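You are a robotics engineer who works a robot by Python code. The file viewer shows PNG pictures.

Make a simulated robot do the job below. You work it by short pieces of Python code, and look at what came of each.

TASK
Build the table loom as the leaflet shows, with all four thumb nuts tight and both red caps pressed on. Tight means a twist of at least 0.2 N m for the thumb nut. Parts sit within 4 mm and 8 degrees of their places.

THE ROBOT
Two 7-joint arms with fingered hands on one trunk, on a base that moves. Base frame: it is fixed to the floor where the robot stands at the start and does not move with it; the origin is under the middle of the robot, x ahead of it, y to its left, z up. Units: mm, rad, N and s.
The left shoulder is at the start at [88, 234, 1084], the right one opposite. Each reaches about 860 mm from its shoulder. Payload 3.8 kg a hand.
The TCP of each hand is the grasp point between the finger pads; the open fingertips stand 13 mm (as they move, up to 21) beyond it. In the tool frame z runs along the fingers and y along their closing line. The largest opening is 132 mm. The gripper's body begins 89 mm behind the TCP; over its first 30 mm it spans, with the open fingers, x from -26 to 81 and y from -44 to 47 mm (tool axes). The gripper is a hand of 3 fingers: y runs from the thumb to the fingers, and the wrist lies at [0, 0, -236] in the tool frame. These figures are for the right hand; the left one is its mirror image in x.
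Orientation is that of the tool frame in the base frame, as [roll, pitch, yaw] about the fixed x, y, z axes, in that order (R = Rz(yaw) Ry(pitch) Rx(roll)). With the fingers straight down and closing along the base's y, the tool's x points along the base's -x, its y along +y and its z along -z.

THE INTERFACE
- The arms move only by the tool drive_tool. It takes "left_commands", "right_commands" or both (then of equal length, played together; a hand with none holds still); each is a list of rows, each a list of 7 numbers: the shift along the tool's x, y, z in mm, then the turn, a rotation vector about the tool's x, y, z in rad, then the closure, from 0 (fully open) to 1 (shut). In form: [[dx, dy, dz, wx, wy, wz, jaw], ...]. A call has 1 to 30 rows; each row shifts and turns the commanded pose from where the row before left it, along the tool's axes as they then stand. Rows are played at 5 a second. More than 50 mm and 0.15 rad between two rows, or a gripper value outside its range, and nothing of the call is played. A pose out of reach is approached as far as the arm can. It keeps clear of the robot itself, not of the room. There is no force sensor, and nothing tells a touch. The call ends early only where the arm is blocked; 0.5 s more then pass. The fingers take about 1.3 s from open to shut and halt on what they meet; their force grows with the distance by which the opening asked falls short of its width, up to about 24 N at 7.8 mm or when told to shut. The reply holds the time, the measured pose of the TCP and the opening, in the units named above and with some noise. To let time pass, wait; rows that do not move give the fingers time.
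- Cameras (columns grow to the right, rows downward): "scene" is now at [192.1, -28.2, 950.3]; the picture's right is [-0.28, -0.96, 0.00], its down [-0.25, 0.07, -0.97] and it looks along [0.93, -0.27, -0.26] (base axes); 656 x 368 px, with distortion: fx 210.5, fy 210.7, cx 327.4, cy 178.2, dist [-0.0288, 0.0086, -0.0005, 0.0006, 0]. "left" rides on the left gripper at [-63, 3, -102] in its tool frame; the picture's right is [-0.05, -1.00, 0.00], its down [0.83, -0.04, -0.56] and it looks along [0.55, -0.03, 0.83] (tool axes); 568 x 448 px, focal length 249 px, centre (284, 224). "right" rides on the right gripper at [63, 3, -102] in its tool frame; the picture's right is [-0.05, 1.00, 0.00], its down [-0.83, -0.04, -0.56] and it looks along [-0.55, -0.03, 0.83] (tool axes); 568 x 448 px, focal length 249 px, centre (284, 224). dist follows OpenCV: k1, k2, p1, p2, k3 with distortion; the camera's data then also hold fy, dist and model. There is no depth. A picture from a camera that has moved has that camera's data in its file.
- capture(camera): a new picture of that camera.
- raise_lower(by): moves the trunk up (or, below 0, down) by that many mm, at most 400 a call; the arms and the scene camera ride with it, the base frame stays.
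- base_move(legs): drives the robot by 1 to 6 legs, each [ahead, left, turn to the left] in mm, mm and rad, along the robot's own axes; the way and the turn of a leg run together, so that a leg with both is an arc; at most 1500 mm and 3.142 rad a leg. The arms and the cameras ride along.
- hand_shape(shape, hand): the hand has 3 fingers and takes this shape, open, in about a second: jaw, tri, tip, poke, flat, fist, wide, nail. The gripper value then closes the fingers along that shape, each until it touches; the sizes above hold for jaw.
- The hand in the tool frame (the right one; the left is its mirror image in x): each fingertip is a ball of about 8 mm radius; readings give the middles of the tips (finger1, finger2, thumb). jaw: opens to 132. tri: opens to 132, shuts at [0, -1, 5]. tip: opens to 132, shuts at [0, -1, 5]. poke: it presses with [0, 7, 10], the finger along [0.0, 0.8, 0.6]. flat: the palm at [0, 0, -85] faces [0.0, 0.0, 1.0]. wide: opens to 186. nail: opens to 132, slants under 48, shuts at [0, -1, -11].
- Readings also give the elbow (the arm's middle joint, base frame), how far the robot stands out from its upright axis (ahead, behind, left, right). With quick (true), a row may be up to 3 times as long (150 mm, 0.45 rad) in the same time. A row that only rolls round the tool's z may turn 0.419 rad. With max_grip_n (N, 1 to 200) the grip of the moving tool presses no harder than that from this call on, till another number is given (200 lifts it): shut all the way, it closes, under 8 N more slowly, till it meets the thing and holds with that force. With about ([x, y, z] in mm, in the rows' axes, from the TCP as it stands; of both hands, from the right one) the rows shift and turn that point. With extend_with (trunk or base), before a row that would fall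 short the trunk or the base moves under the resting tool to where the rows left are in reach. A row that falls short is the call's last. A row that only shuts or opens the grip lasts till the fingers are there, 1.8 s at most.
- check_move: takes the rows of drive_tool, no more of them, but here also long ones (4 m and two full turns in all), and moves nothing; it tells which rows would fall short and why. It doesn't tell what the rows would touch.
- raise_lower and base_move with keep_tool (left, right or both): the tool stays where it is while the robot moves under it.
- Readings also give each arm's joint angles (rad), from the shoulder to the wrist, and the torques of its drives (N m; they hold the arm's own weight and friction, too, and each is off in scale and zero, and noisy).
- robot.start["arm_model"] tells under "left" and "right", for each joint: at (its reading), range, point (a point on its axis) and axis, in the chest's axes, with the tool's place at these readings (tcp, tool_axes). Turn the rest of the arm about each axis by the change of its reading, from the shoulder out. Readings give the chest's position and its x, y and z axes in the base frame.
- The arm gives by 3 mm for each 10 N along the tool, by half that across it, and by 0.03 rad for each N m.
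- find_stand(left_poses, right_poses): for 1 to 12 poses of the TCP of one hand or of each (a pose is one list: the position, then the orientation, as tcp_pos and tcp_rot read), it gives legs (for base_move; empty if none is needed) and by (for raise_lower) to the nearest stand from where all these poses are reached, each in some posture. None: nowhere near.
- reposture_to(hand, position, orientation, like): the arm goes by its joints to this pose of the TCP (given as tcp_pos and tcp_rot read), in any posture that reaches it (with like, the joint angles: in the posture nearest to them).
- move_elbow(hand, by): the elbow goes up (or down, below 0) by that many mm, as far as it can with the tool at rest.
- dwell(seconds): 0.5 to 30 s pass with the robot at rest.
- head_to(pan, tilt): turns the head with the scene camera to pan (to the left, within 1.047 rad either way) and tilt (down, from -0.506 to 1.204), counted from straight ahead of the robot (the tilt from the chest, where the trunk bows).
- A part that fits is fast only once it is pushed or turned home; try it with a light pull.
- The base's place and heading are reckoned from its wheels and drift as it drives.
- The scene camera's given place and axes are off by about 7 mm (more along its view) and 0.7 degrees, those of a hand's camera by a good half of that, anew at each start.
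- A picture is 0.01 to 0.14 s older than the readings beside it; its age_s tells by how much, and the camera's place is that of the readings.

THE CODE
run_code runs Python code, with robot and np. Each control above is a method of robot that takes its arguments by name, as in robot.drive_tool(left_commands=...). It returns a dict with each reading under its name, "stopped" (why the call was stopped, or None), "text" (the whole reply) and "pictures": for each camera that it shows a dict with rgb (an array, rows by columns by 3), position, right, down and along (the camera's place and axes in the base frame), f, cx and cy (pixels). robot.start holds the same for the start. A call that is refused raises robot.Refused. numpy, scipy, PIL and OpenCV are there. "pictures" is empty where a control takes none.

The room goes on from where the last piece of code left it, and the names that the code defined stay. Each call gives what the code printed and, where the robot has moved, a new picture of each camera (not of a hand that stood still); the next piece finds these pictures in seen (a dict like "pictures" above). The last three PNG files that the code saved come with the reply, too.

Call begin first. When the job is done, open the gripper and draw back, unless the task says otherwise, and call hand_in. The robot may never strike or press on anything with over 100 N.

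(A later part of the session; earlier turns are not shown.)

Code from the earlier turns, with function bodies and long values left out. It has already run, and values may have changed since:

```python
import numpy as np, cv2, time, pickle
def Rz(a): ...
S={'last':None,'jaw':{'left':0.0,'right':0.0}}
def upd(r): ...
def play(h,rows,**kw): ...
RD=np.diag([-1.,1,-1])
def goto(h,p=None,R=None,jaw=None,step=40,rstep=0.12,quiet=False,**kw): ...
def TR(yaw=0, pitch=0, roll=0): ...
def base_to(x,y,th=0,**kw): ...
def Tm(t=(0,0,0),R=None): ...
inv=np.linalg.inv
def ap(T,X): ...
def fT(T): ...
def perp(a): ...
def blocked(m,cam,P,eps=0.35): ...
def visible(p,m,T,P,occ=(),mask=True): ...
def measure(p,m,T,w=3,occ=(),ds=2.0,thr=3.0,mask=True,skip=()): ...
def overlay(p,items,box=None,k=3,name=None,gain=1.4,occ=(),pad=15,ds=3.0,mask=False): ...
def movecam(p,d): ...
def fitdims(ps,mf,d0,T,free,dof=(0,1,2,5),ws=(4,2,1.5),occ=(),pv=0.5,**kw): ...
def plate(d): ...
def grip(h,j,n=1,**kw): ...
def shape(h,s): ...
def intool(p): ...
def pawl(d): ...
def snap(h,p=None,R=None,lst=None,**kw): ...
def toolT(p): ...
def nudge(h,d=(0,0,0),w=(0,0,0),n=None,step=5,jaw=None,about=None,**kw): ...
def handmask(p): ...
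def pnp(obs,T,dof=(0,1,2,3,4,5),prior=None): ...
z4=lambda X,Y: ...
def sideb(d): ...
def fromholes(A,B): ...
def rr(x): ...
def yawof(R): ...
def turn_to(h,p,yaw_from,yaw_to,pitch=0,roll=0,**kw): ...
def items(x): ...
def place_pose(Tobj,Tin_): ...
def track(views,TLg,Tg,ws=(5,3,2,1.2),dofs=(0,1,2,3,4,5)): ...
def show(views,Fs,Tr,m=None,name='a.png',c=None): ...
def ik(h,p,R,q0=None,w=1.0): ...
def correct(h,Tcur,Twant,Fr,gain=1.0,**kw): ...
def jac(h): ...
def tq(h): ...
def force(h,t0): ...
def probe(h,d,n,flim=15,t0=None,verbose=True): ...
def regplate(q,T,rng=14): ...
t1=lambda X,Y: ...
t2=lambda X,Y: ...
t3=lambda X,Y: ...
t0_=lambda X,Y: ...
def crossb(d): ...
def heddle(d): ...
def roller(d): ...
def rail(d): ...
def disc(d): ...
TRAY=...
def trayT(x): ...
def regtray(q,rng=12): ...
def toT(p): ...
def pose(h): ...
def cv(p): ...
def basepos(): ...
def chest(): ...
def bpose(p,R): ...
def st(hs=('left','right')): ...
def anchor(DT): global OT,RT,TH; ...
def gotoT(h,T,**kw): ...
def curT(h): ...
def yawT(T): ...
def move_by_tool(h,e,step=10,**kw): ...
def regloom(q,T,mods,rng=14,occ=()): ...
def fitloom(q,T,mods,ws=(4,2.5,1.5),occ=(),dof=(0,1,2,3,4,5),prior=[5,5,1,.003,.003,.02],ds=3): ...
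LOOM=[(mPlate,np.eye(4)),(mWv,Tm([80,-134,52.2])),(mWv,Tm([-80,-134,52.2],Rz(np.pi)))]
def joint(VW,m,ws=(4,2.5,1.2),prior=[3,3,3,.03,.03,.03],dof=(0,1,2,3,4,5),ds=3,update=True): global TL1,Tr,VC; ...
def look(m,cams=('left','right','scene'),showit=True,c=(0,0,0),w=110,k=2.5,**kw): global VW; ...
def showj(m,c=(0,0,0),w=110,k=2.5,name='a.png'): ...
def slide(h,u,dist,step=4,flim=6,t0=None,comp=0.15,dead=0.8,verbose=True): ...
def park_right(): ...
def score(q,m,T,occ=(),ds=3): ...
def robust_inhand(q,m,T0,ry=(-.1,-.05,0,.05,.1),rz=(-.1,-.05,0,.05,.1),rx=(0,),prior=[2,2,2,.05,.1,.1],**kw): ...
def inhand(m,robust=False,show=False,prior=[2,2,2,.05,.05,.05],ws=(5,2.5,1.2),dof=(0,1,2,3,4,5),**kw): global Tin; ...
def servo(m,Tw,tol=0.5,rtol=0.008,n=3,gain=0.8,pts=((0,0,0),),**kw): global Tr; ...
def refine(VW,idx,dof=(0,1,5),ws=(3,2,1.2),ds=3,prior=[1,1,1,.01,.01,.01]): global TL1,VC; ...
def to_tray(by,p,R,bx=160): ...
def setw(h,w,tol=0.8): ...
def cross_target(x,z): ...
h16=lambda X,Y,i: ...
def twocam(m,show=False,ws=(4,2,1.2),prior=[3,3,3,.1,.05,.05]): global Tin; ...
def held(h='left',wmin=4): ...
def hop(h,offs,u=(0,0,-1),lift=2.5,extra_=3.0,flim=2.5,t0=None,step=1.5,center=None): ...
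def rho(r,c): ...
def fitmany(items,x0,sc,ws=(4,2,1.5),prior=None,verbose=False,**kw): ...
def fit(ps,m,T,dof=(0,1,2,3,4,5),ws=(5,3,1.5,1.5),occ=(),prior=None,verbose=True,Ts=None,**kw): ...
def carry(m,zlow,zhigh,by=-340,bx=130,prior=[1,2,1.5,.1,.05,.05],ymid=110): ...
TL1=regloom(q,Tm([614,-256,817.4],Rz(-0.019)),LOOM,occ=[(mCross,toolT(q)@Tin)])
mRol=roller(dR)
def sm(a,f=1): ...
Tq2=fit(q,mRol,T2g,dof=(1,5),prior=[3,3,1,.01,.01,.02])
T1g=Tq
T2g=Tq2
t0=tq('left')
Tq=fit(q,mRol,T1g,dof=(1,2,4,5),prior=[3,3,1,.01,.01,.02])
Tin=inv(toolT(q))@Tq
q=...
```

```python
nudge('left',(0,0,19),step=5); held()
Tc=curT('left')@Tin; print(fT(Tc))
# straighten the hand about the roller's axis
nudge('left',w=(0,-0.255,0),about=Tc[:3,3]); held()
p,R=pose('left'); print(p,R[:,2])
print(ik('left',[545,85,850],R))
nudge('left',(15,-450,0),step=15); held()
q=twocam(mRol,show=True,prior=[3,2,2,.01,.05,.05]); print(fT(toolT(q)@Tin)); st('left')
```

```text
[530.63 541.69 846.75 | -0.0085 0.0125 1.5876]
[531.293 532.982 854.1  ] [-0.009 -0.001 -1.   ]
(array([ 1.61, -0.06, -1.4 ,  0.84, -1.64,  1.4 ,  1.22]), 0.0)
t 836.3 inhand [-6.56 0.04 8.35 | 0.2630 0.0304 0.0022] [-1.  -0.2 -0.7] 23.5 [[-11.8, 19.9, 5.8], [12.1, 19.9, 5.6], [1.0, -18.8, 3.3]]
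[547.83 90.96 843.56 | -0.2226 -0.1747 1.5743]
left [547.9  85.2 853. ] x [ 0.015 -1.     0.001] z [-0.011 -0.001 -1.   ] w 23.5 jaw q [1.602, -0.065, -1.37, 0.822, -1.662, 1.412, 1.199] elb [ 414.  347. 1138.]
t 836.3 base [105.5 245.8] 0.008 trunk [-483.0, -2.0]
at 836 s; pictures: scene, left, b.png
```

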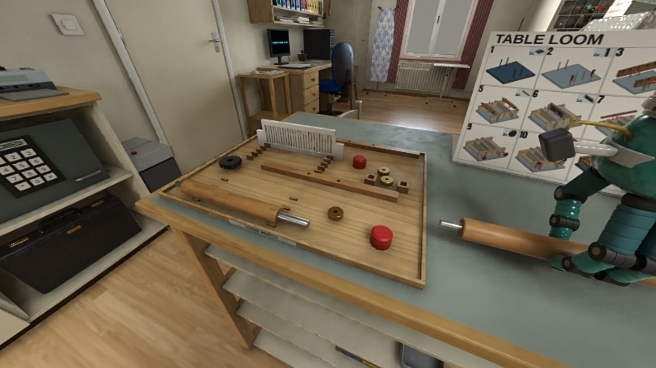

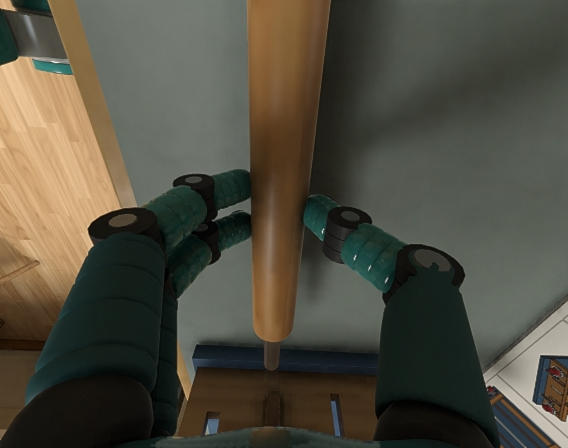

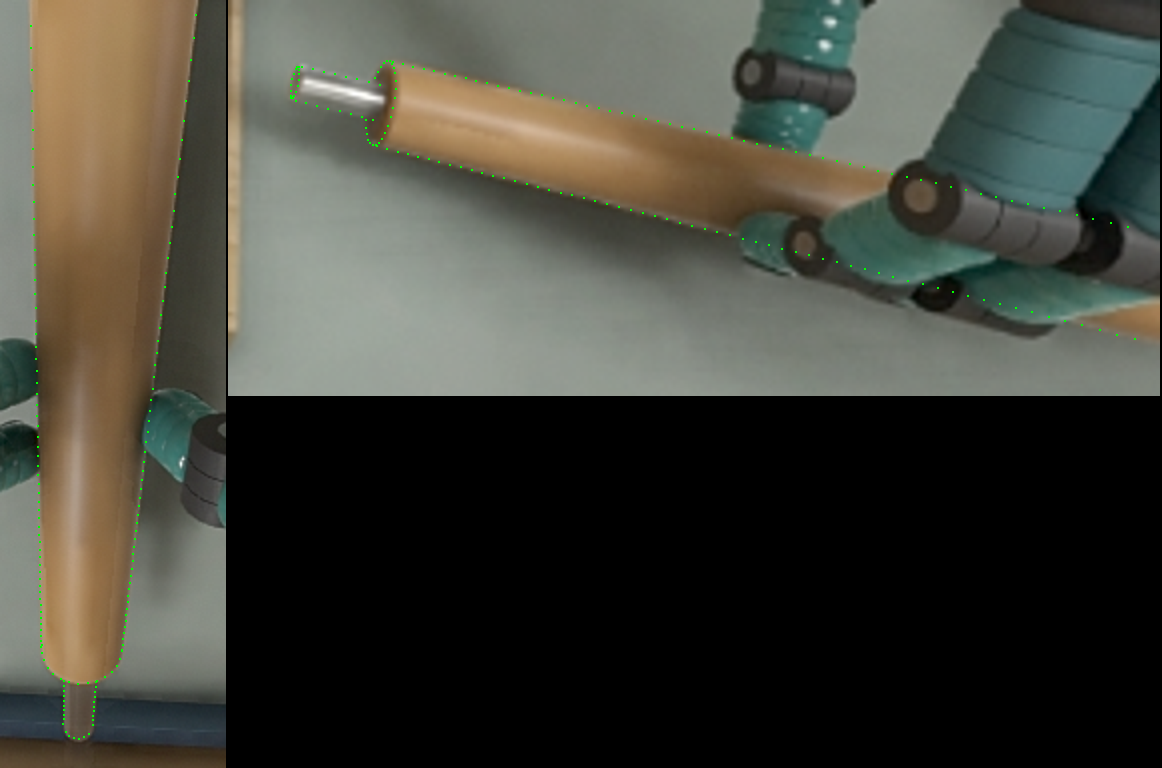

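```python
nudge('left',(0,0,-22),step=6); t1_=tq('left')
slide('left',(0,0,-1),10,step=1.5,flim=4,t0=t1_,comp=0)
print(pose('left')[0])
play('left',[[0,0,0,0,0,0,1-30/132.]]*2); print(S['last']['left_gripper_width'])
p=pose('left')[0]; t0=tq('left'); slide('left',(0,0,-1),p[2]-815.3,step=3,flim=3,t0=t0,comp=0)
grip('left',1.0,n=1,max_grip_n=15); print(force('left',t0).round(1))
nudge('left',(0,0,15),step=4); print(force('left',t0).round(1))
Tin=Tm([-7,0,1.5],RD)
q=twocam(mRol,show=True,prior=[3,2,2,.01,.05,.05])
```

```text
slide 2:-0.4[-0.3, -0.5, 0.0] 3:0.5[0.0, 0.0, 0.0] 4:0.1[-0.0, 0.1, 0.0] 6:0.4[0.2, 0.2, 0.0] 8:0.6[0.0, 0.1, 0.0] 9:0.1[0.2, -0.3, 0.0] 10:1.5[0.1, 0.3, 0.0] moved [ -1.    1.6 -10.5]
[547.334  84.745 822.   ]
27.6
slide 3:1.1[-0.0, 0.1, 0.0] 6:1.2[0.1, 0.5, 0.0] 7:1.2[-0.2, -0.3, 0.0] moved [ 1.8  0.2 -6.7]
grip left 1.0 w 23.0 [[-12.1, 18.6, 5.1], [13.2, 18.1, 5.2], [-0.3, -20.4, 3.9]] 
[ 0.3  0.6 -0.1 -0.1  0.   0. ]
[ 0.1  0.1 -2.4 -0.  -0.   0. ]
t 846.5 inhand [-7.82 -1.37 2.60 | 0.0000 0.0147 0.0000] [-0.7  0.5 -0.4] 23.0 [[-12.1, 18.6, 5.1], [13.2, 18.1, 5.2], [-0.3, -20.4, 3.9]]
at 847 s; pictures: scene, left, b.png
```

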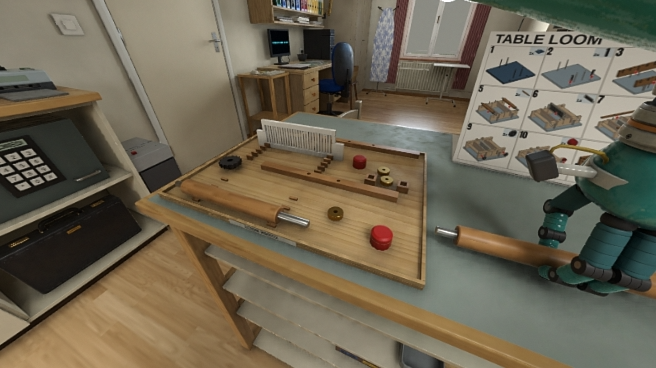

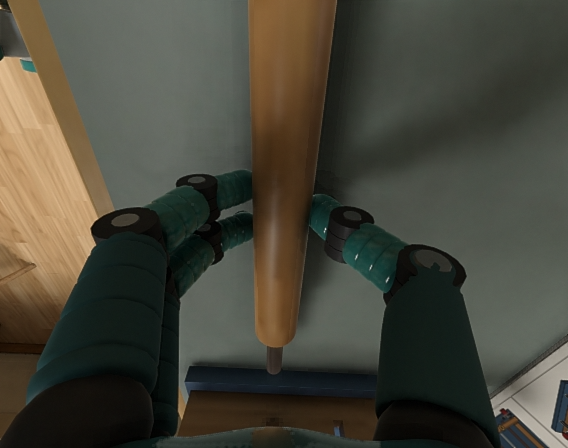

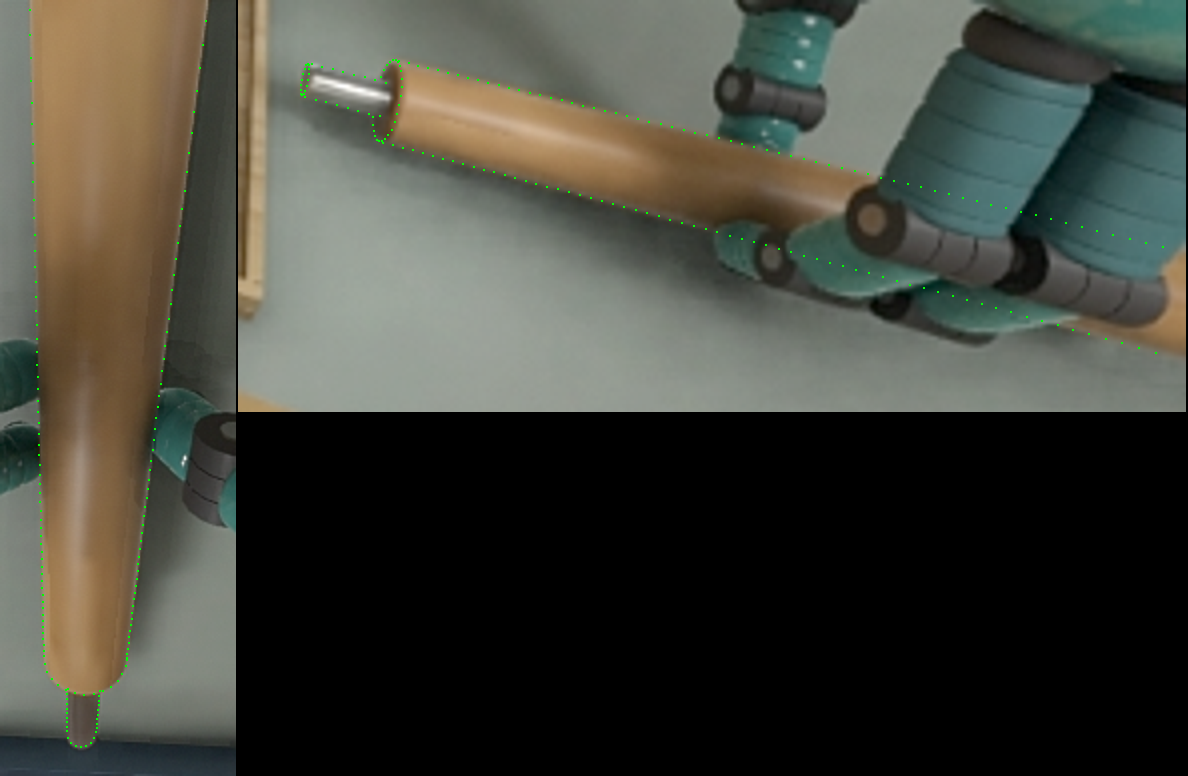

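```python
base_to(140,-95,keep_tool='left'); held(); st('left')
p=pose('left')[0]; nudge('left',(0,0,950-p[2]),step=15); held()
p=pose('left')[0]; b=basepos()[0]; dy=-265-p[1]; base_to(150,b[1]+dy); held()
upd(robot.head_to(pan=0.35,tilt=0.45))
nudge('left',(731-pose('left')[0][0],0,0),step=15); held()
q=twocam(mRol,prior=[3,2,2,.01,.05,.05]); st()
TL1=regloom(q,TL1,LOOM,occ=[(mRol,toolT(q)@Tin)])
overlay(q,[(mRol,toolT(q)@Tin)]+[(a,TL1@b) for a,b in LOOM],box=(0,0,568,448),k=2,name='a.png')
```

```text
base (array([140.918, -92.562]), np.float64(0.0027958843843867154)) 
left [549.5  91.7 829.3] x [ 0.019 -1.     0.   ] z [-0.012 -0.    -1.   ] w 22.8 jaw q [1.311, 0.986, -1.438, 1.88, -1.752, 1.283, 1.201] elb [ 418.  343. 1158.]
t 853.7 base [140.9 -92.6] 0.003 trunk [-483.0, -2.0]
base (array([ 150.808, -447.333]), np.float64(0.0007958843843867136)) 
t 864.9 inhand [-8.40 -0.95 1.75 | 0.0001 0.0117 0.0067] [-0.3  0.2 -1.3] 22.6 [[-12.1, 18.6, 5.1], [11.8, 19.3, 5.4], [0.2, -19.8, 3.3]]
left [ 732.  -266.2  959.2] x [ 0.012 -1.    -0.005] z [ 0.004  0.005 -1.   ] w 22.6 jaw q [1.571, 0.749, -1.306, 1.121, -1.532, 1.532, 0.702] elb [ 480. -103. 1207.]
right [ 506.  -698.8 1092.1] x [ 0.005 -0.921 -0.39 ] z [-0.006  0.39  -0.921] w 132.1 jaw q [0.857, 1.332, -0.209, 2.053, 1.965, -1.742, -2.183] elb [ 316. -975. 1164.]
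t 864.9 base [ 150.8 -447.6] 0.001 trunk [-483.0, -2.0]
fitmany med 0.31 inl 0.70 [48, 8, 2, 0, 153, 134, 147]
  loom left [619.33 -259.17 817.40 | 0.0000 0.0000 -0.0158]
at 865 s; pictures: scene, right, left, a.png
```

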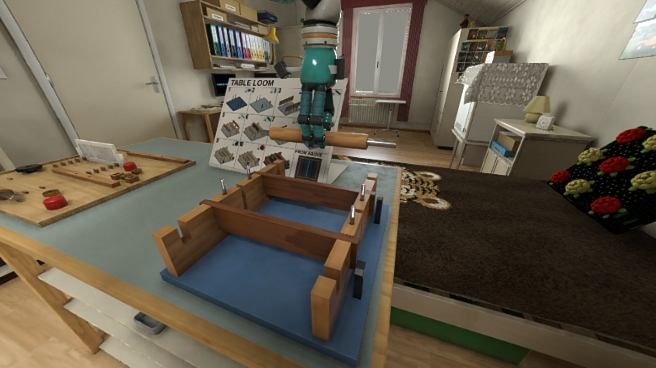

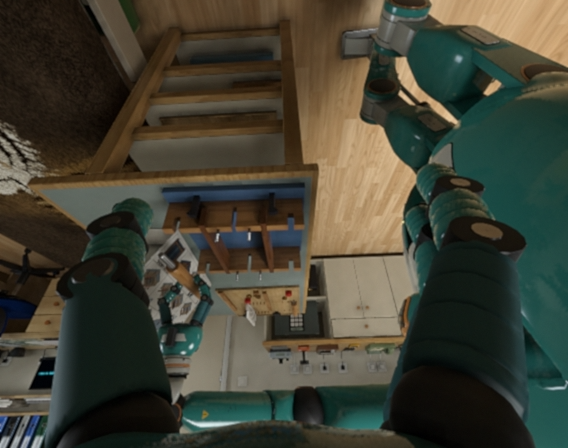

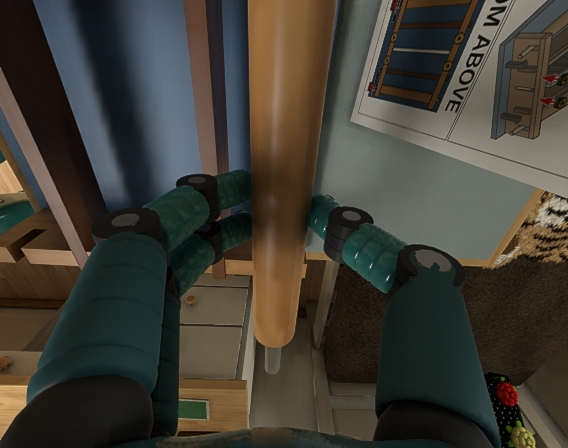

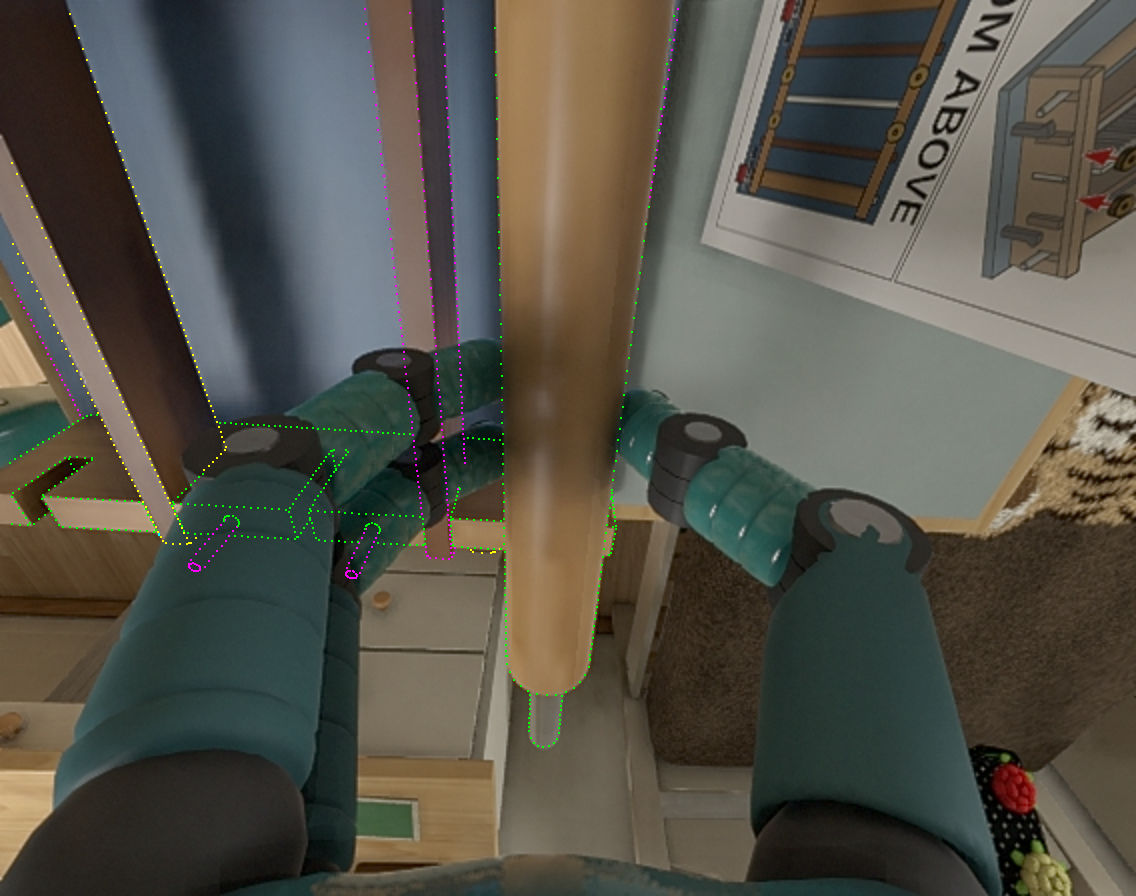

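```python
goto('right',[700,-530,910],TR(np.pi/2,0,0.75),quiet=True,step=30)
Tr=inv(TL1)@curT('left')@Tin
Tw=cross_target(118,95); print(fT(Tr),fT(Tw))
correct('left',Tr,Tw,TL1,step=10); Tr=inv(TL1)@curT('left')@Tin
look(mRol,c=(-100,0,-10),prior=[3,3,3,.001,.03,.03],w=100)
```

```text
[113.72 3.38 140.29 | -0.0082 0.0023 1.5915] [118.26 1.23 95.00 | 0.0000 0.0000 1.5724]
part [117.83 1.95 96.15 | 0.0011 -0.0021 1.5767] sd [0.28  0.07  0.169 0.002 0.001 0.001]
loom [618.85 -260.38 817.40 | 0.0000 0.0000 -0.0190] cams [[-0.2, -0.2, 0.3], [0.2, 0.2, 0.4], [1.4, 1.1, -0.5]]
at 871 s; pictures: scene, right, left, a.png
```

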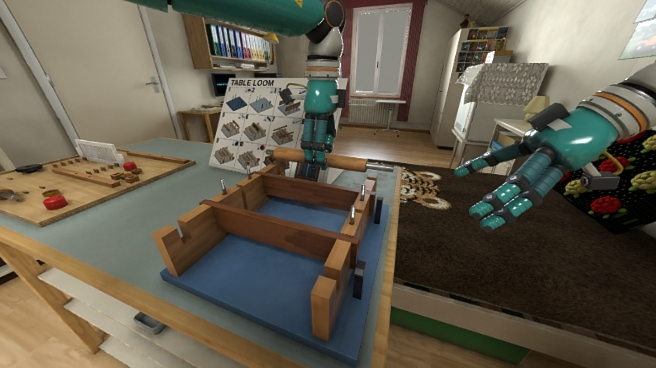

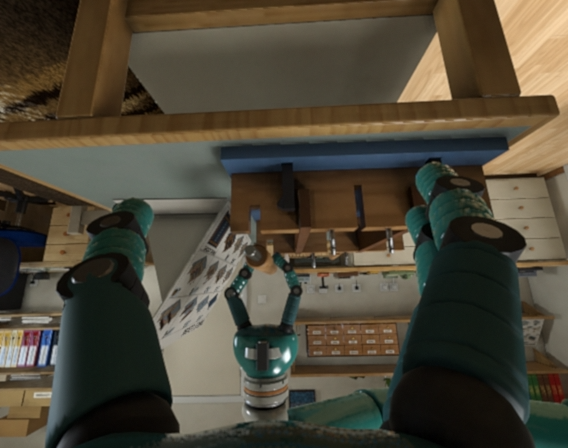

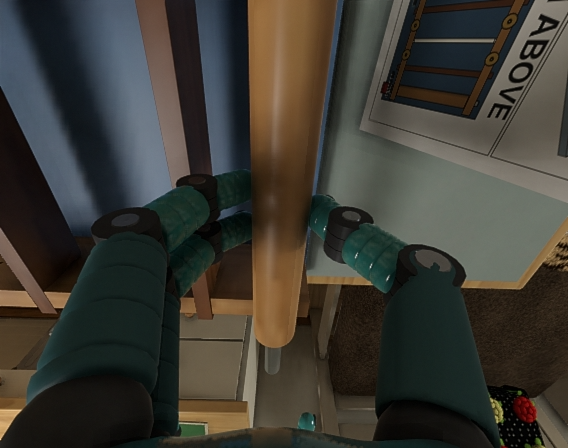

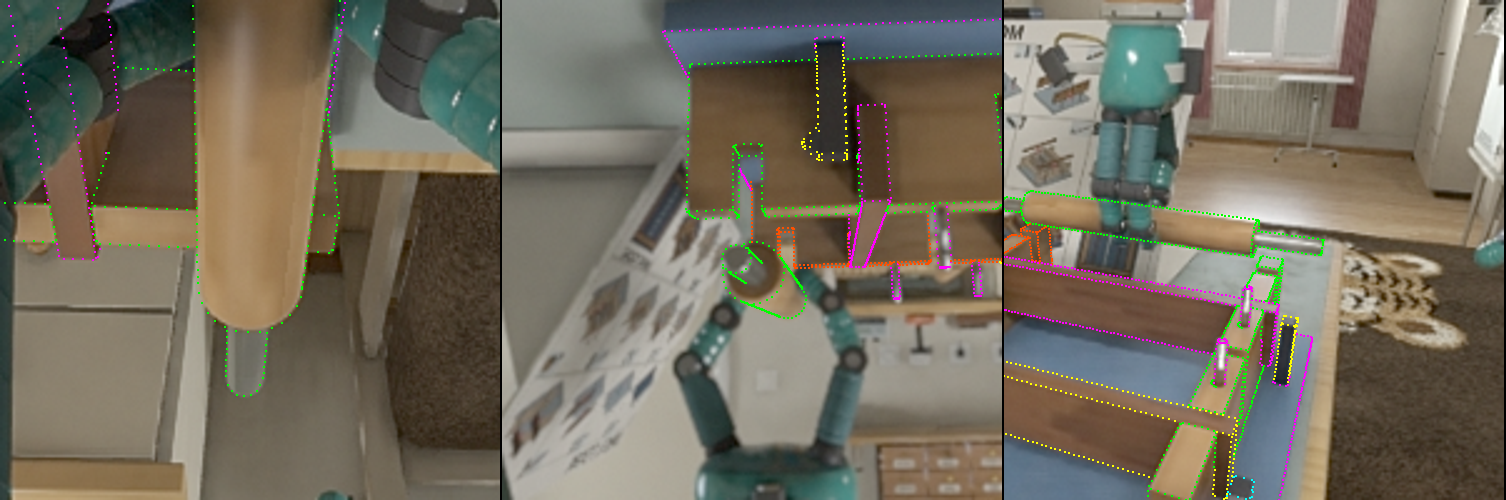

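```python
pts=((110,0,0),(-110,0,0)); RP=[3,3,3,.001,.03,.03]
servo(mRol,cross_target(118,87),pts=pts,tol=0.6,gain=0.8,n=3,prior=RP)
t0=tq('left'); d,ax=slide('left',(0,0,-1),Tr[2,3]-46+1.5,step=3,flim=4.5,t0=t0,comp=0.2)
Tr=Tm([0,0,-d])@Tr
look(mRol,c=(-100,0,-10),prior=RP,w=100)
```

```text
part [118.25 1.33 87.17 | -0.0015 0.0012 1.5779] sd [0.261 0.069 0.151 0.002 0.001 0.001]
loom [618.90 -260.59 817.40 | 0.0000 0.0000 -0.0191] cams [[-0.3, -0.2, -0.2], [0.2, 0.1, 0.4], [1.5, 0.9, -0.6]]
  servo err [[-0.61, 0.1, -0.02], [0.59, 0.1, 0.36]] [-0.     0.002  0.005]
part [118.31 1.31 86.58 | -0.0012 0.0012 1.5684] sd [0.256 0.068 0.158 0.002 0.001 0.001]
loom [618.41 -260.37 817.40 | 0.0000 0.0000 -0.0184] cams [[-0.1, -0.3, 0.1], [0.0, 0.3, 0.5], [1.1, 0.9, -0.5]]
  servo err [[0.51, 0.09, -0.58], [-0.39, 0.09, -0.25]] [-0.     0.001 -0.004]
slide 3:1.3[-0.5, -0.3, 0.0] 6:-0.3[-0.2, -0.4, 0.0] 9:0.1[-0.3, -0.4, 0.0] 12:-0.1[-0.3, -1.1, 0.0] 15:0.2[-0.2, -0.3, 0.0] 18:-1.0[-0.1, -0.4, 0.0] 21:0.7[-0.5, -0.1, 0.0] 24:-0.3[-1.0, -0.8, 0.0] 27:-0.0[-0.9, -0.4, 0.0] 30:0.6[-0.6, -0.7, 0.0] 33:0.2[-0.3, -0.7, 0.0] 36:1.3[-0.4, -0.0, 0.0] 39:0.6[-0.2, -0.2, 0.0] 42:1.9[-0.3, -0.5, 0.0] 42:5.3[-1.1, -0.0, 0.0] moved [ -1.3  -0.1 -40.7]
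part [118.02 0.90 45.67 | -0.0014 0.0013 1.5733] sd [0.354 0.063 0.162 0.002 0.002 0.001]
loom [618.14 -260.57 817.40 | 0.0000 0.0000 -0.0176] cams [[-0.1, -0.2, 0.1], [-0.0, 0.4, 0.4], [0.8, 0.5, -0.5]]
at 882 s; pictures: scene, left, a.png
```

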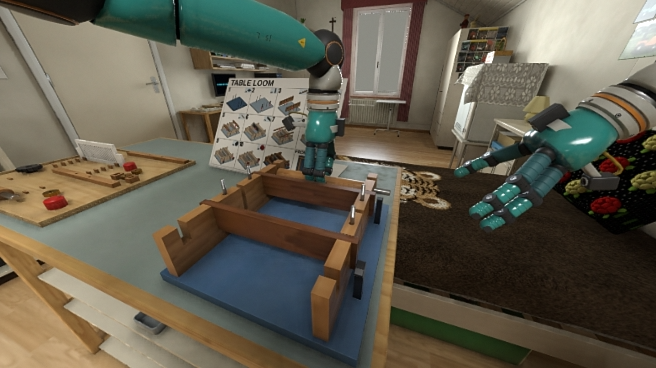

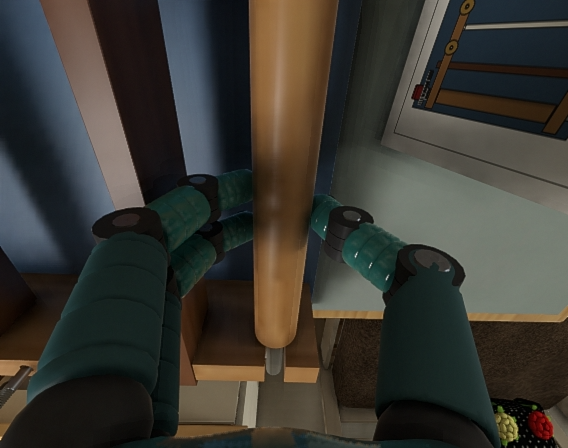

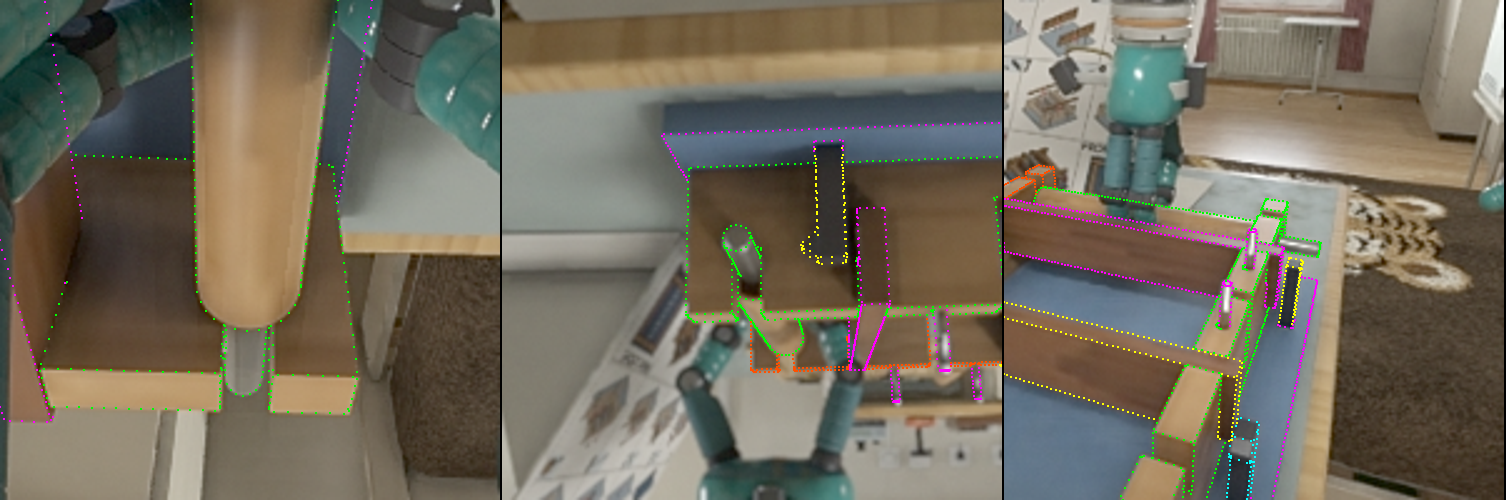

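```python
play('left',[[0,0,0,0,0,0,1-31/132.]]*3); print(S['last']['left_gripper_width'])
t0=tq('left'); nudge('left',(0,0,24),step=4); print(force('left',t0).round(1)); nudge('left',(0,0,70),step=15)
look(mRol,c=(-100,0,-10),prior=RP,w=100,showit=False); LOOM.append((mRol,Tr.copy()))
park_right(); goto('left',[600,pose('left')[0][1],990],TR(np.pi/2),quiet=True)
upd(robot.head_to(pan=0.4,tilt=0.6))
TRAY['r2']=(mRol,T2g)
q=to_tray(245,[530,540,900],TR(np.pi/2),bx=110)
overlay(q,list(TRAY.values()),box=(0,0,568,448),k=2,name='a.png')
```

```text
30.2
[-4.8 -0.8 -1.8  0.  -0.  -0. ]
part [117.72 1.08 45.79 | 0.0019 -0.0019 1.5730] sd [0.346 0.07  0.206 0.002 0.002 0.001]
loom [618.02 -260.96 817.40 | 0.0000 0.0000 -0.0189] cams [[-0.3, -0.1, 0.3], [0.3, 0.1, 0.4], [0.9, 0.4, 0.1]]
base (array([120.884, 255.238]), np.float64(-0.0012041156156132882)) 
goto left [529.3 540.7 905.5] err [-0.7  0.7  5.5] [-0.001 -0.01  -0.004] w 30.7
fitmany med 0.19 inl 0.71 [100, 198, 44, 106]
tray [ 13.437 -13.382  -0.006]
at 903 s; pictures: scene, right, left, a.png
```

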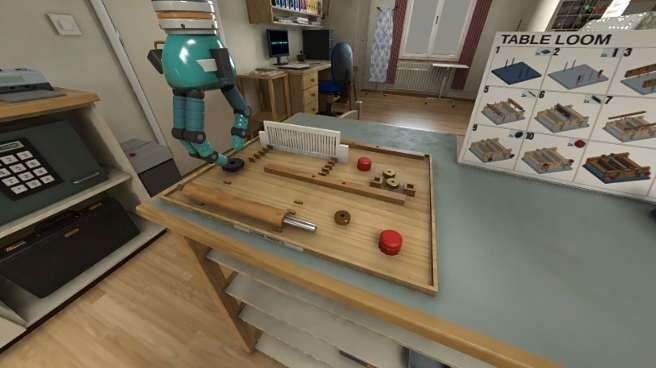

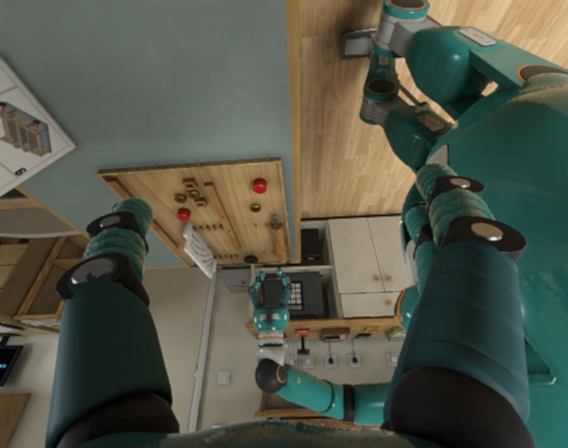

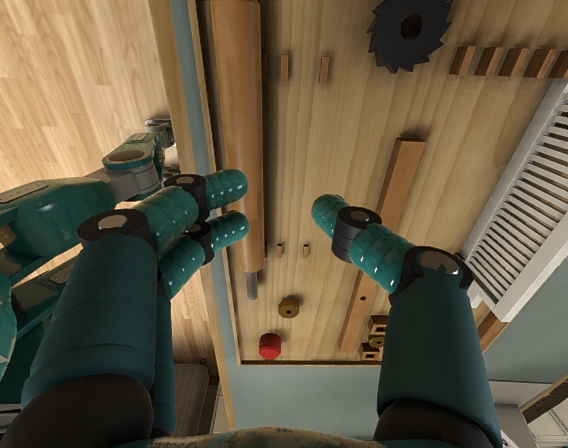

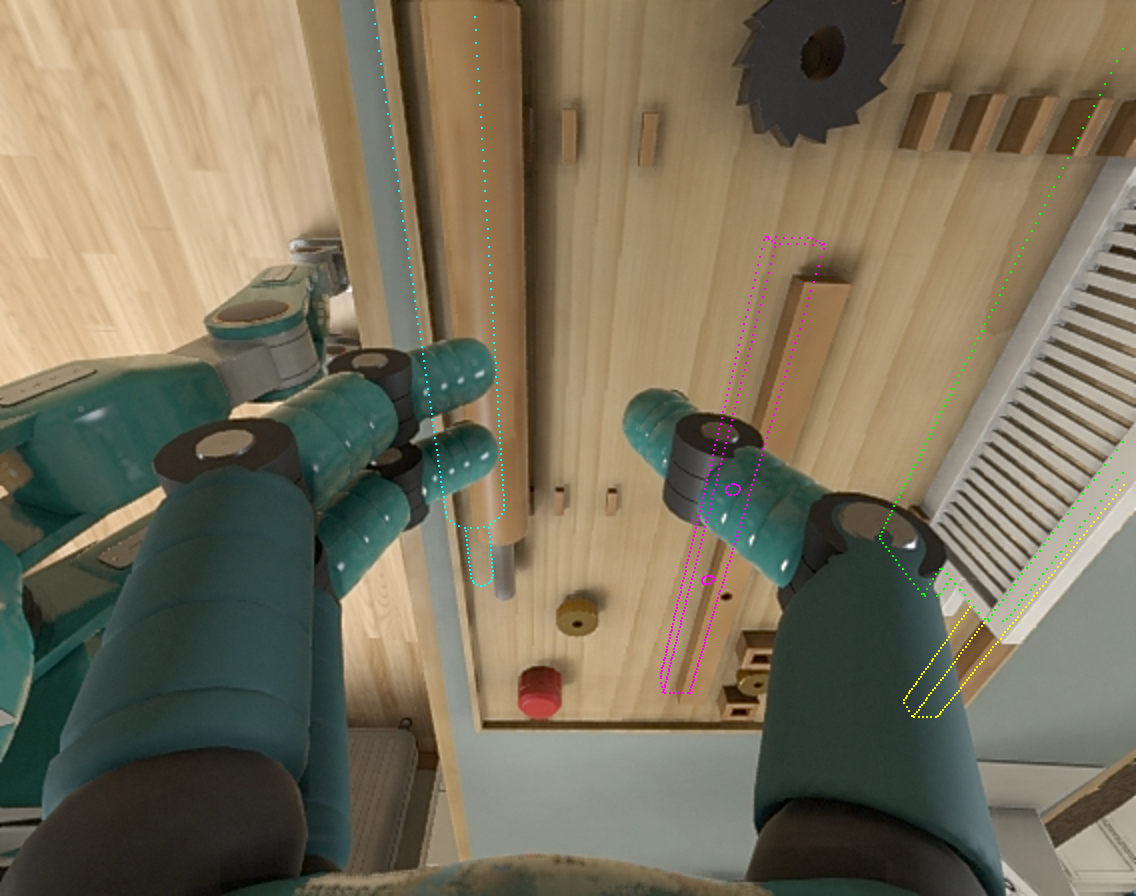

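```python
yaw=yawT(T2g); Rg=TR(yaw,-0.22)
setw('left',29.5)
q=snap('left',[492,534,870],Rg); T2g=fit(q,mRol,T2g,dof=(0,1,5),prior=[3,3,1,.01,.01,.02]); 
c=ap(T2g,[-7,0,0]); c[2]=818.6; pg=c-Rg[:,2]*4.2+np.array([1.3,0,0])
q=snap('left',pg+[0,0,22],Rg,step=10); T2g=fit(q,mRol,T2g,dof=(1,5),prior=[3,3,1,.01,.01,.02])
tp=ap(toolT(q),q['tips']); print(tp)
cx=ap(T2g,[-7,0,0])[0]; dx=(cx-21.7)-tp[:2,0].mean(); print('dx',dx); nudge('left',(dx,0,0),n=1)
t0=tq('left'); slide('left',(0,0,-1),tp[2,2]-813.3,step=3,flim=5,t0=t0,comp=0.0)
q=snap('left'); print(ap(toolT(q),q['tips']))
overlay(q,[(mRol,T2g)],box=(120,60,450,400),k=3,name='a.png')
```

```text
setw 29.4 [[-11.6, 22.5, 5.0], [12.0, 23.0, 4.7], [-0.6, -24.1, 4.9]]
fit [487.90 542.25 818.71 | 0.0021 -0.0020 1.5905] n 238 inl 0.95 sd [0.3   0.038 0.001]
fit [488.17 542.26 818.71 | 0.0021 -0.0020 1.5900] n 227 inl 0.80 sd [0.036 0.001]
[[466.134 547.671 842.684]
 [466.117 524.066 843.014]
 [511.811 537.483 832.563]]
dx 0.4786188377476037
slide 3:1.7[-0.1, -0.3, 0.0] 6:0.8[-0.0, -0.2, 0.0] 9:1.7[-0.1, -0.3, 0.0] 12:1.2[0.1, -1.0, 0.0] 15:0.9[-0.3, -0.5, 0.0] 18:1.6[-0.4, -0.1, 0.0] 19:1.6[-0.2, -0.5, 0.0] moved [  1.8  -0.3 -17.2]
[[467.741 548.263 824.994]
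 [468.425 524.267 826.186]
 [513.994 536.758 816.449]]
at 911 s; pictures: scene, left, a.png
```

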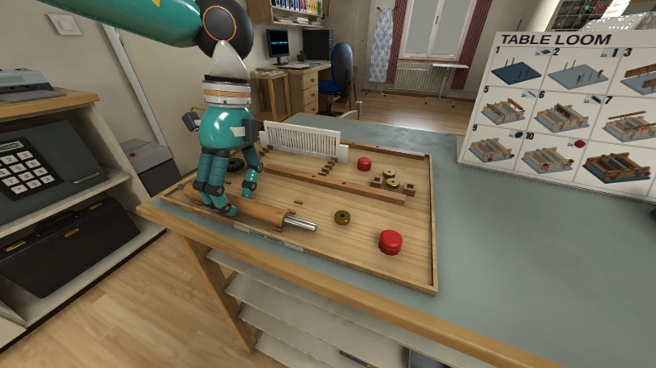

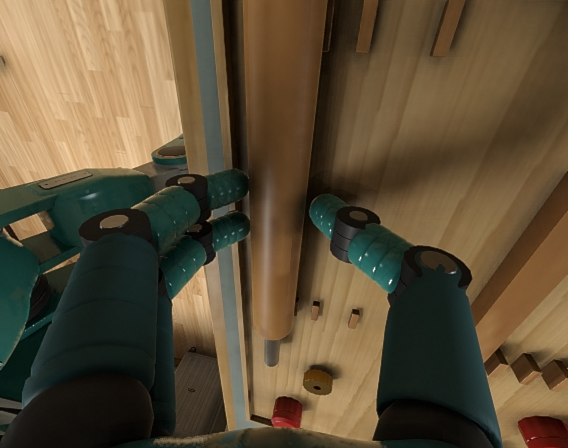

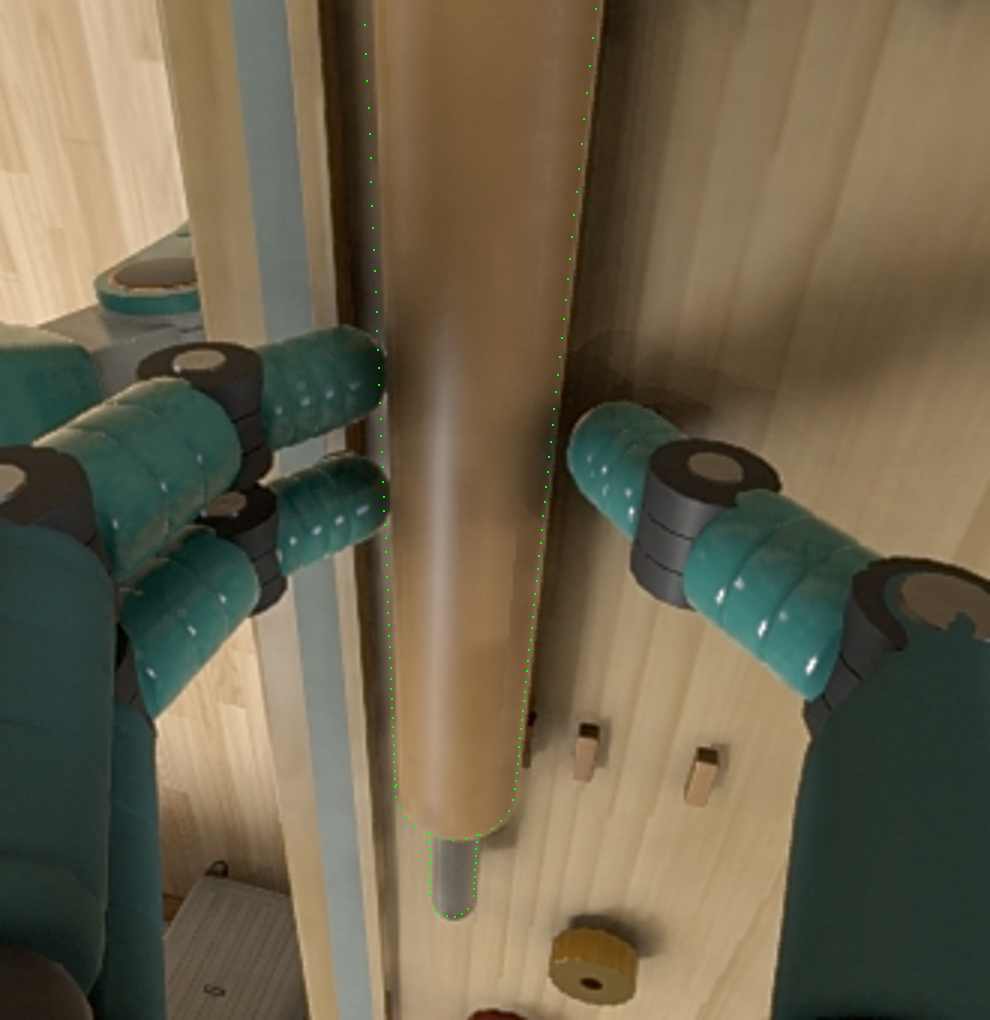

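```python
nudge('left',(-0.8,0,0),n=1); slide('left',(0,0,-1),5,step=1.25,flim=4,t0=t0,comp=0.0)
print(ap(curT('left'),S['last']['left_fingertips']))
grip('left',1.0,n=1,max_grip_n=15); print(force('left',t0).round(1))
q=snap('left'); Tq=fit(q,mRol,T2g,dof=(1,2,4,5),prior=[3,3,1,.01,.01,.02]); Tin=inv(toolT(q))@Tq; print(fT(Tin))
nudge('left',(0,0,12),step=4); print(force('left',t0).round(1))
q=twocam(mRol,show=True,prior=[3,2,2,.01,.05,.05])
```

```text
slide 1:4.4[0.0, -0.2, 0.0] moved [ 0.1  0.  -0.2]
[[467.007 548.596 824.785]
 [467.637 524.201 825.252]
 [513.232 536.694 815.638]]
grip left 1.0 w 23.8 [[-12.2, 20.6, 5.0], [12.1, 19.2, 5.5], [0.4, -19.3, 4.4]] 
[-1.1 -0.3  1.9  0.   0.  -0. ]
fit [489.12 542.27 818.52 | -0.0024 0.0023 1.5908] n 215 inl 0.92 sd [0.042 0.169 0.002 0.001]
[-6.16 0.08 6.57 | -0.0018 -3.1151 -0.3457]
[ 0.1 -0.1 -0.2  0.   0.  -0. ]
t 915.0 inhand [-5.97 -0.06 6.70 | 0.2211 0.0081 0.0025] [ 0.1  0.7 -0.1] 23.8 [[-12.2, 20.6, 5.0], [12.1, 19.2, 5.5], [0.4, -19.3, 4.4]]
at 915 s; pictures: scene, left, b.png
```

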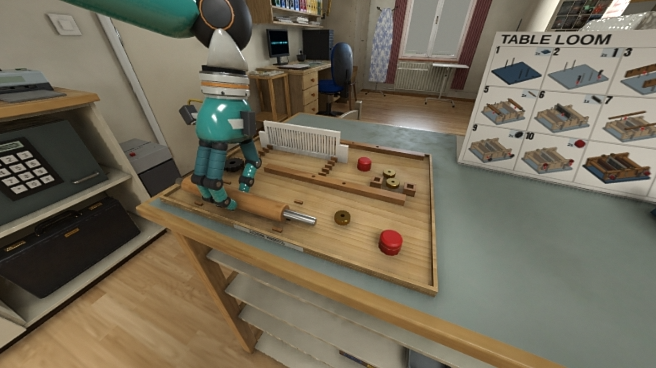

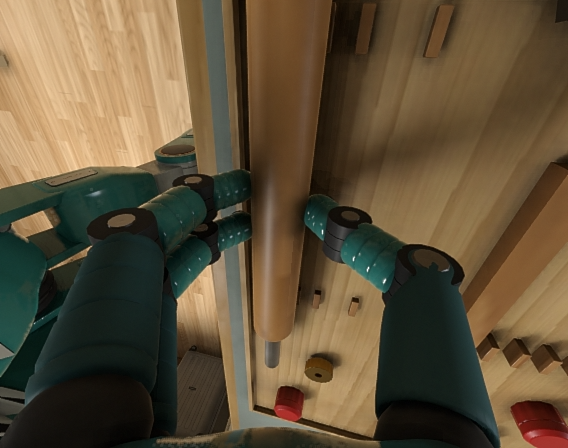

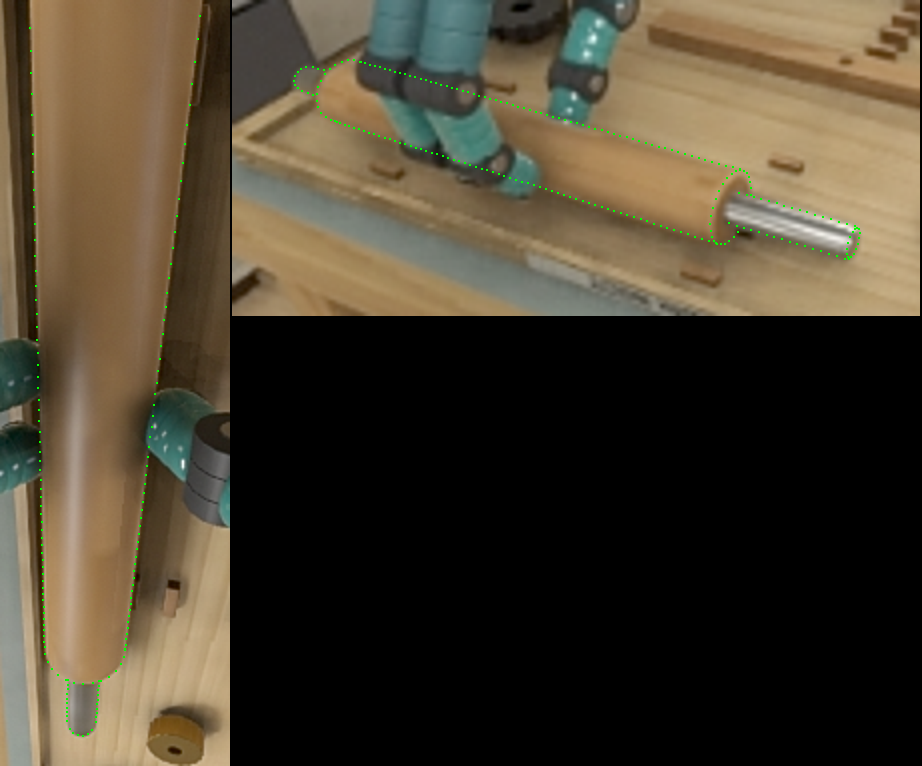

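```python
del TRAY['r2']
nudge('left',(0,0,5),step=5); Tc=curT('left')@Tin
nudge('left',(530.3-Tc[0,3],0,0),w=(0,-0.22,0),about=Tc[:3,3]); held(); Tc=curT('left')@Tin; print(fT(Tc))
t1_=tq('left'); slide('left',(0,0,-1),Tc[2,3]-818.0,step=3,flim=5,t0=t1_,comp=0.2)
play('left',[[0,0,0,0,0,0,1-32/132.]]*2); print(S['last']['left_gripper_width'])
p=pose('left')[0]; t0=tq('left'); slide('left',(0,0,-1),p[2]-818.3,step=2.5,flim=3.5,t0=t0,comp=0)
grip('left',1.0,n=1,max_grip_n=15); print(force('left',t0).round(1))
nudge('left',(0,0,32),step=5); print(force('left',t0).round(1))
Tin=Tm([-6,0,1.5],RD)
q=twocam(mRol,show=True,prior=[3,2,2,.01,.05,.05])
```

```text
[528.59 541.45 834.78 | -0.1785 -0.1624 1.5795]
slide 3:1.2[-0.7, 0.6, 0.0] 6:1.2[-0.8, 0.7, 0.0] 9:0.8[-0.7, 0.5, 0.0] 12:-0.0[-0.2, -0.0, 0.0] 15:0.8[-0.5, -0.1, 0.0] 17:4.6[1.1, 1.6, 0.0] moved [  0.7   1.3 -15.4]
32.0
slide 2:1.3[-0.3, 0.2, 0.0] 5:2.6[-0.5, 0.4, 0.0] 6:5.5[-0.9, 0.7, 0.0] moved [ 0.3  0.3 -3.9]
grip left 1.0 w 25.1 [[-11.7, 19.9, 4.5], [12.1, 19.5, 4.7], [-0.1, -23.1, 3.8]] 
[-0.8 -0.1  4.7  0.   0.  -0. ]
[ 0.3 -0.2 -3.  -0.   0.  -0. ]
t 926.7 inhand [-5.57 -0.75 2.10 | -0.0001 0.0127 0.0015] [-0.1 -0.8 -0.4] 23.8 [[-12.0, 19.3, 5.2], [12.1, 19.5, 4.7], [-0.5, -20.0, 3.7]]
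at 927 s; pictures: scene, left, b.png
```

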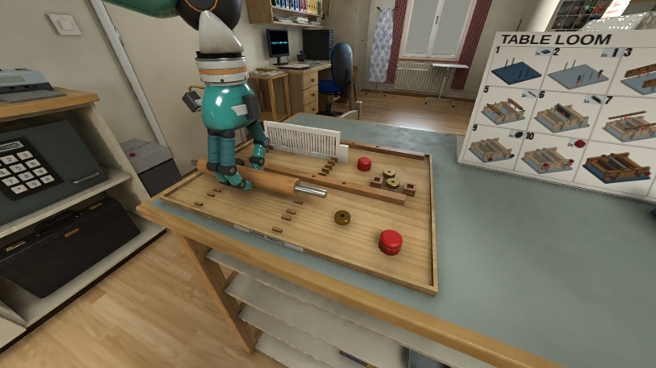

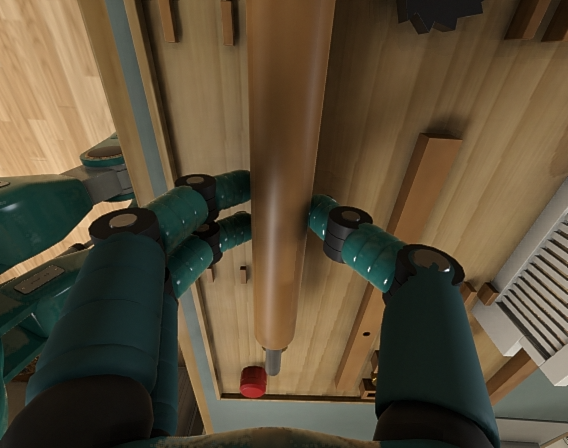

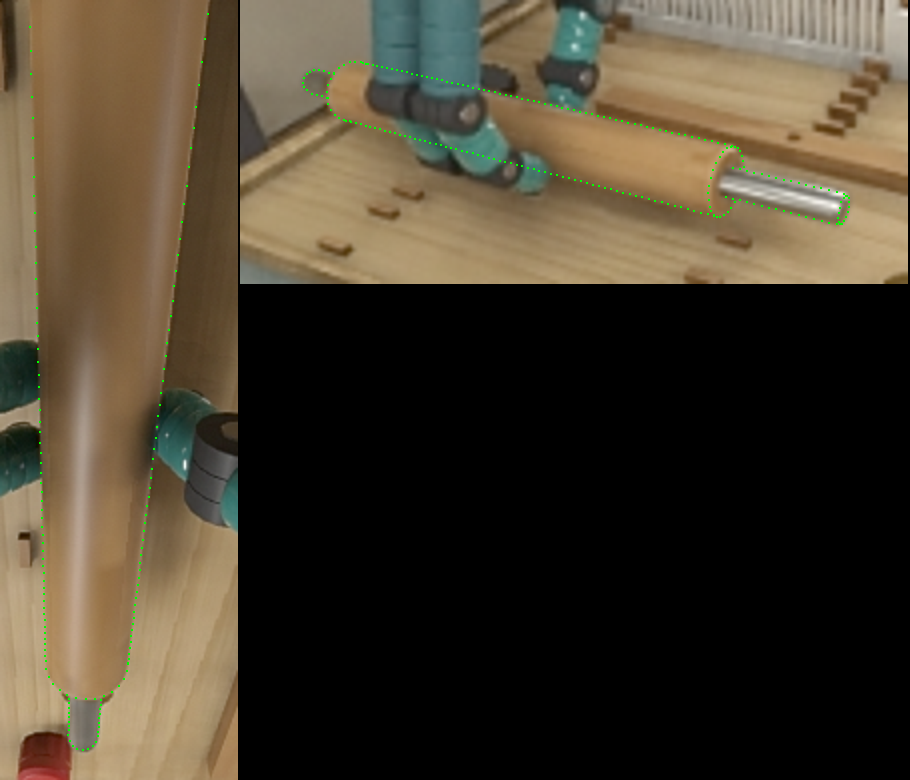

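```python
nudge('left',(0,-100,0),step=15); held()
p=pose('left')[0]; b=basepos()[0]; base_to(125,b[1]-(p[1]-100)); held()
p=pose('left')[0]; nudge('left',(0,0,950-p[2]),step=15); held()
p=pose('left')[0]; b=basepos()[0]; base_to(125,b[1]-265-p[1]); held()
upd(robot.head_to(pan=0.4,tilt=0.55))
nudge('left',(500-pose('left')[0][0],0,0),step=15); held()
q=twocam(mRol,prior=[3,2,2,.01,.05,.05]); st()
TL1=Tm([616,-258,817.4],Rz(-0.019))
TL1=regloom(q,TL1,LOOM,occ=[(mRol,toolT(q)@Tin)])
overlay(q,[(mRol,toolT(q)@Tin)]+[(a,TL1@b) for a,b in LOOM],box=(0,0,568,448),k=2,name='a.png')
```

```text
base (array([120.788, -71.871]), np.float64(-0.005286010584296008)) 
base (array([ 126.8  , -427.293]), np.float64(-0.006286010584296009)) 
t 941.5 inhand [-6.14 -0.66 1.59 | -0.0002 0.0152 0.0016] [ 0.6 -0.  -1.6] 23.8 [[-12.0, 19.3, 5.2], [12.1, 19.5, 4.7], [-0.5, -20.0, 3.7]]
left [ 500.6 -257.4  957.5] x [ 0.011 -1.    -0.004] z [ 0.008  0.004 -1.   ] w 23.8 jaw q [1.45, 1.122, -1.243, 2.115, -1.552, 1.499, 1.318] elb [ 393.   21. 1215.]
right [ 471.  -693.4 1094.7] x [-0.009 -0.92  -0.392] z [ 0.003  0.392 -0.92 ] w 132.1 jaw q [0.82, 1.36, -0.171, 2.058, 1.984, -1.738, -2.192] elb [ 275. -965. 1169.]
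t 941.5 base [ 126.8 -427.6] -0.006 trunk [-483.0, -2.0]
fitmany med 0.24 inl 0.68 [76, 0, 3, 0, 181, 170, 170, 102]
  loom left [610.56 -255.70 817.40 | 0.0000 0.0000 -0.0265]
at 942 s; pictures: scene, right, left, a.png
```

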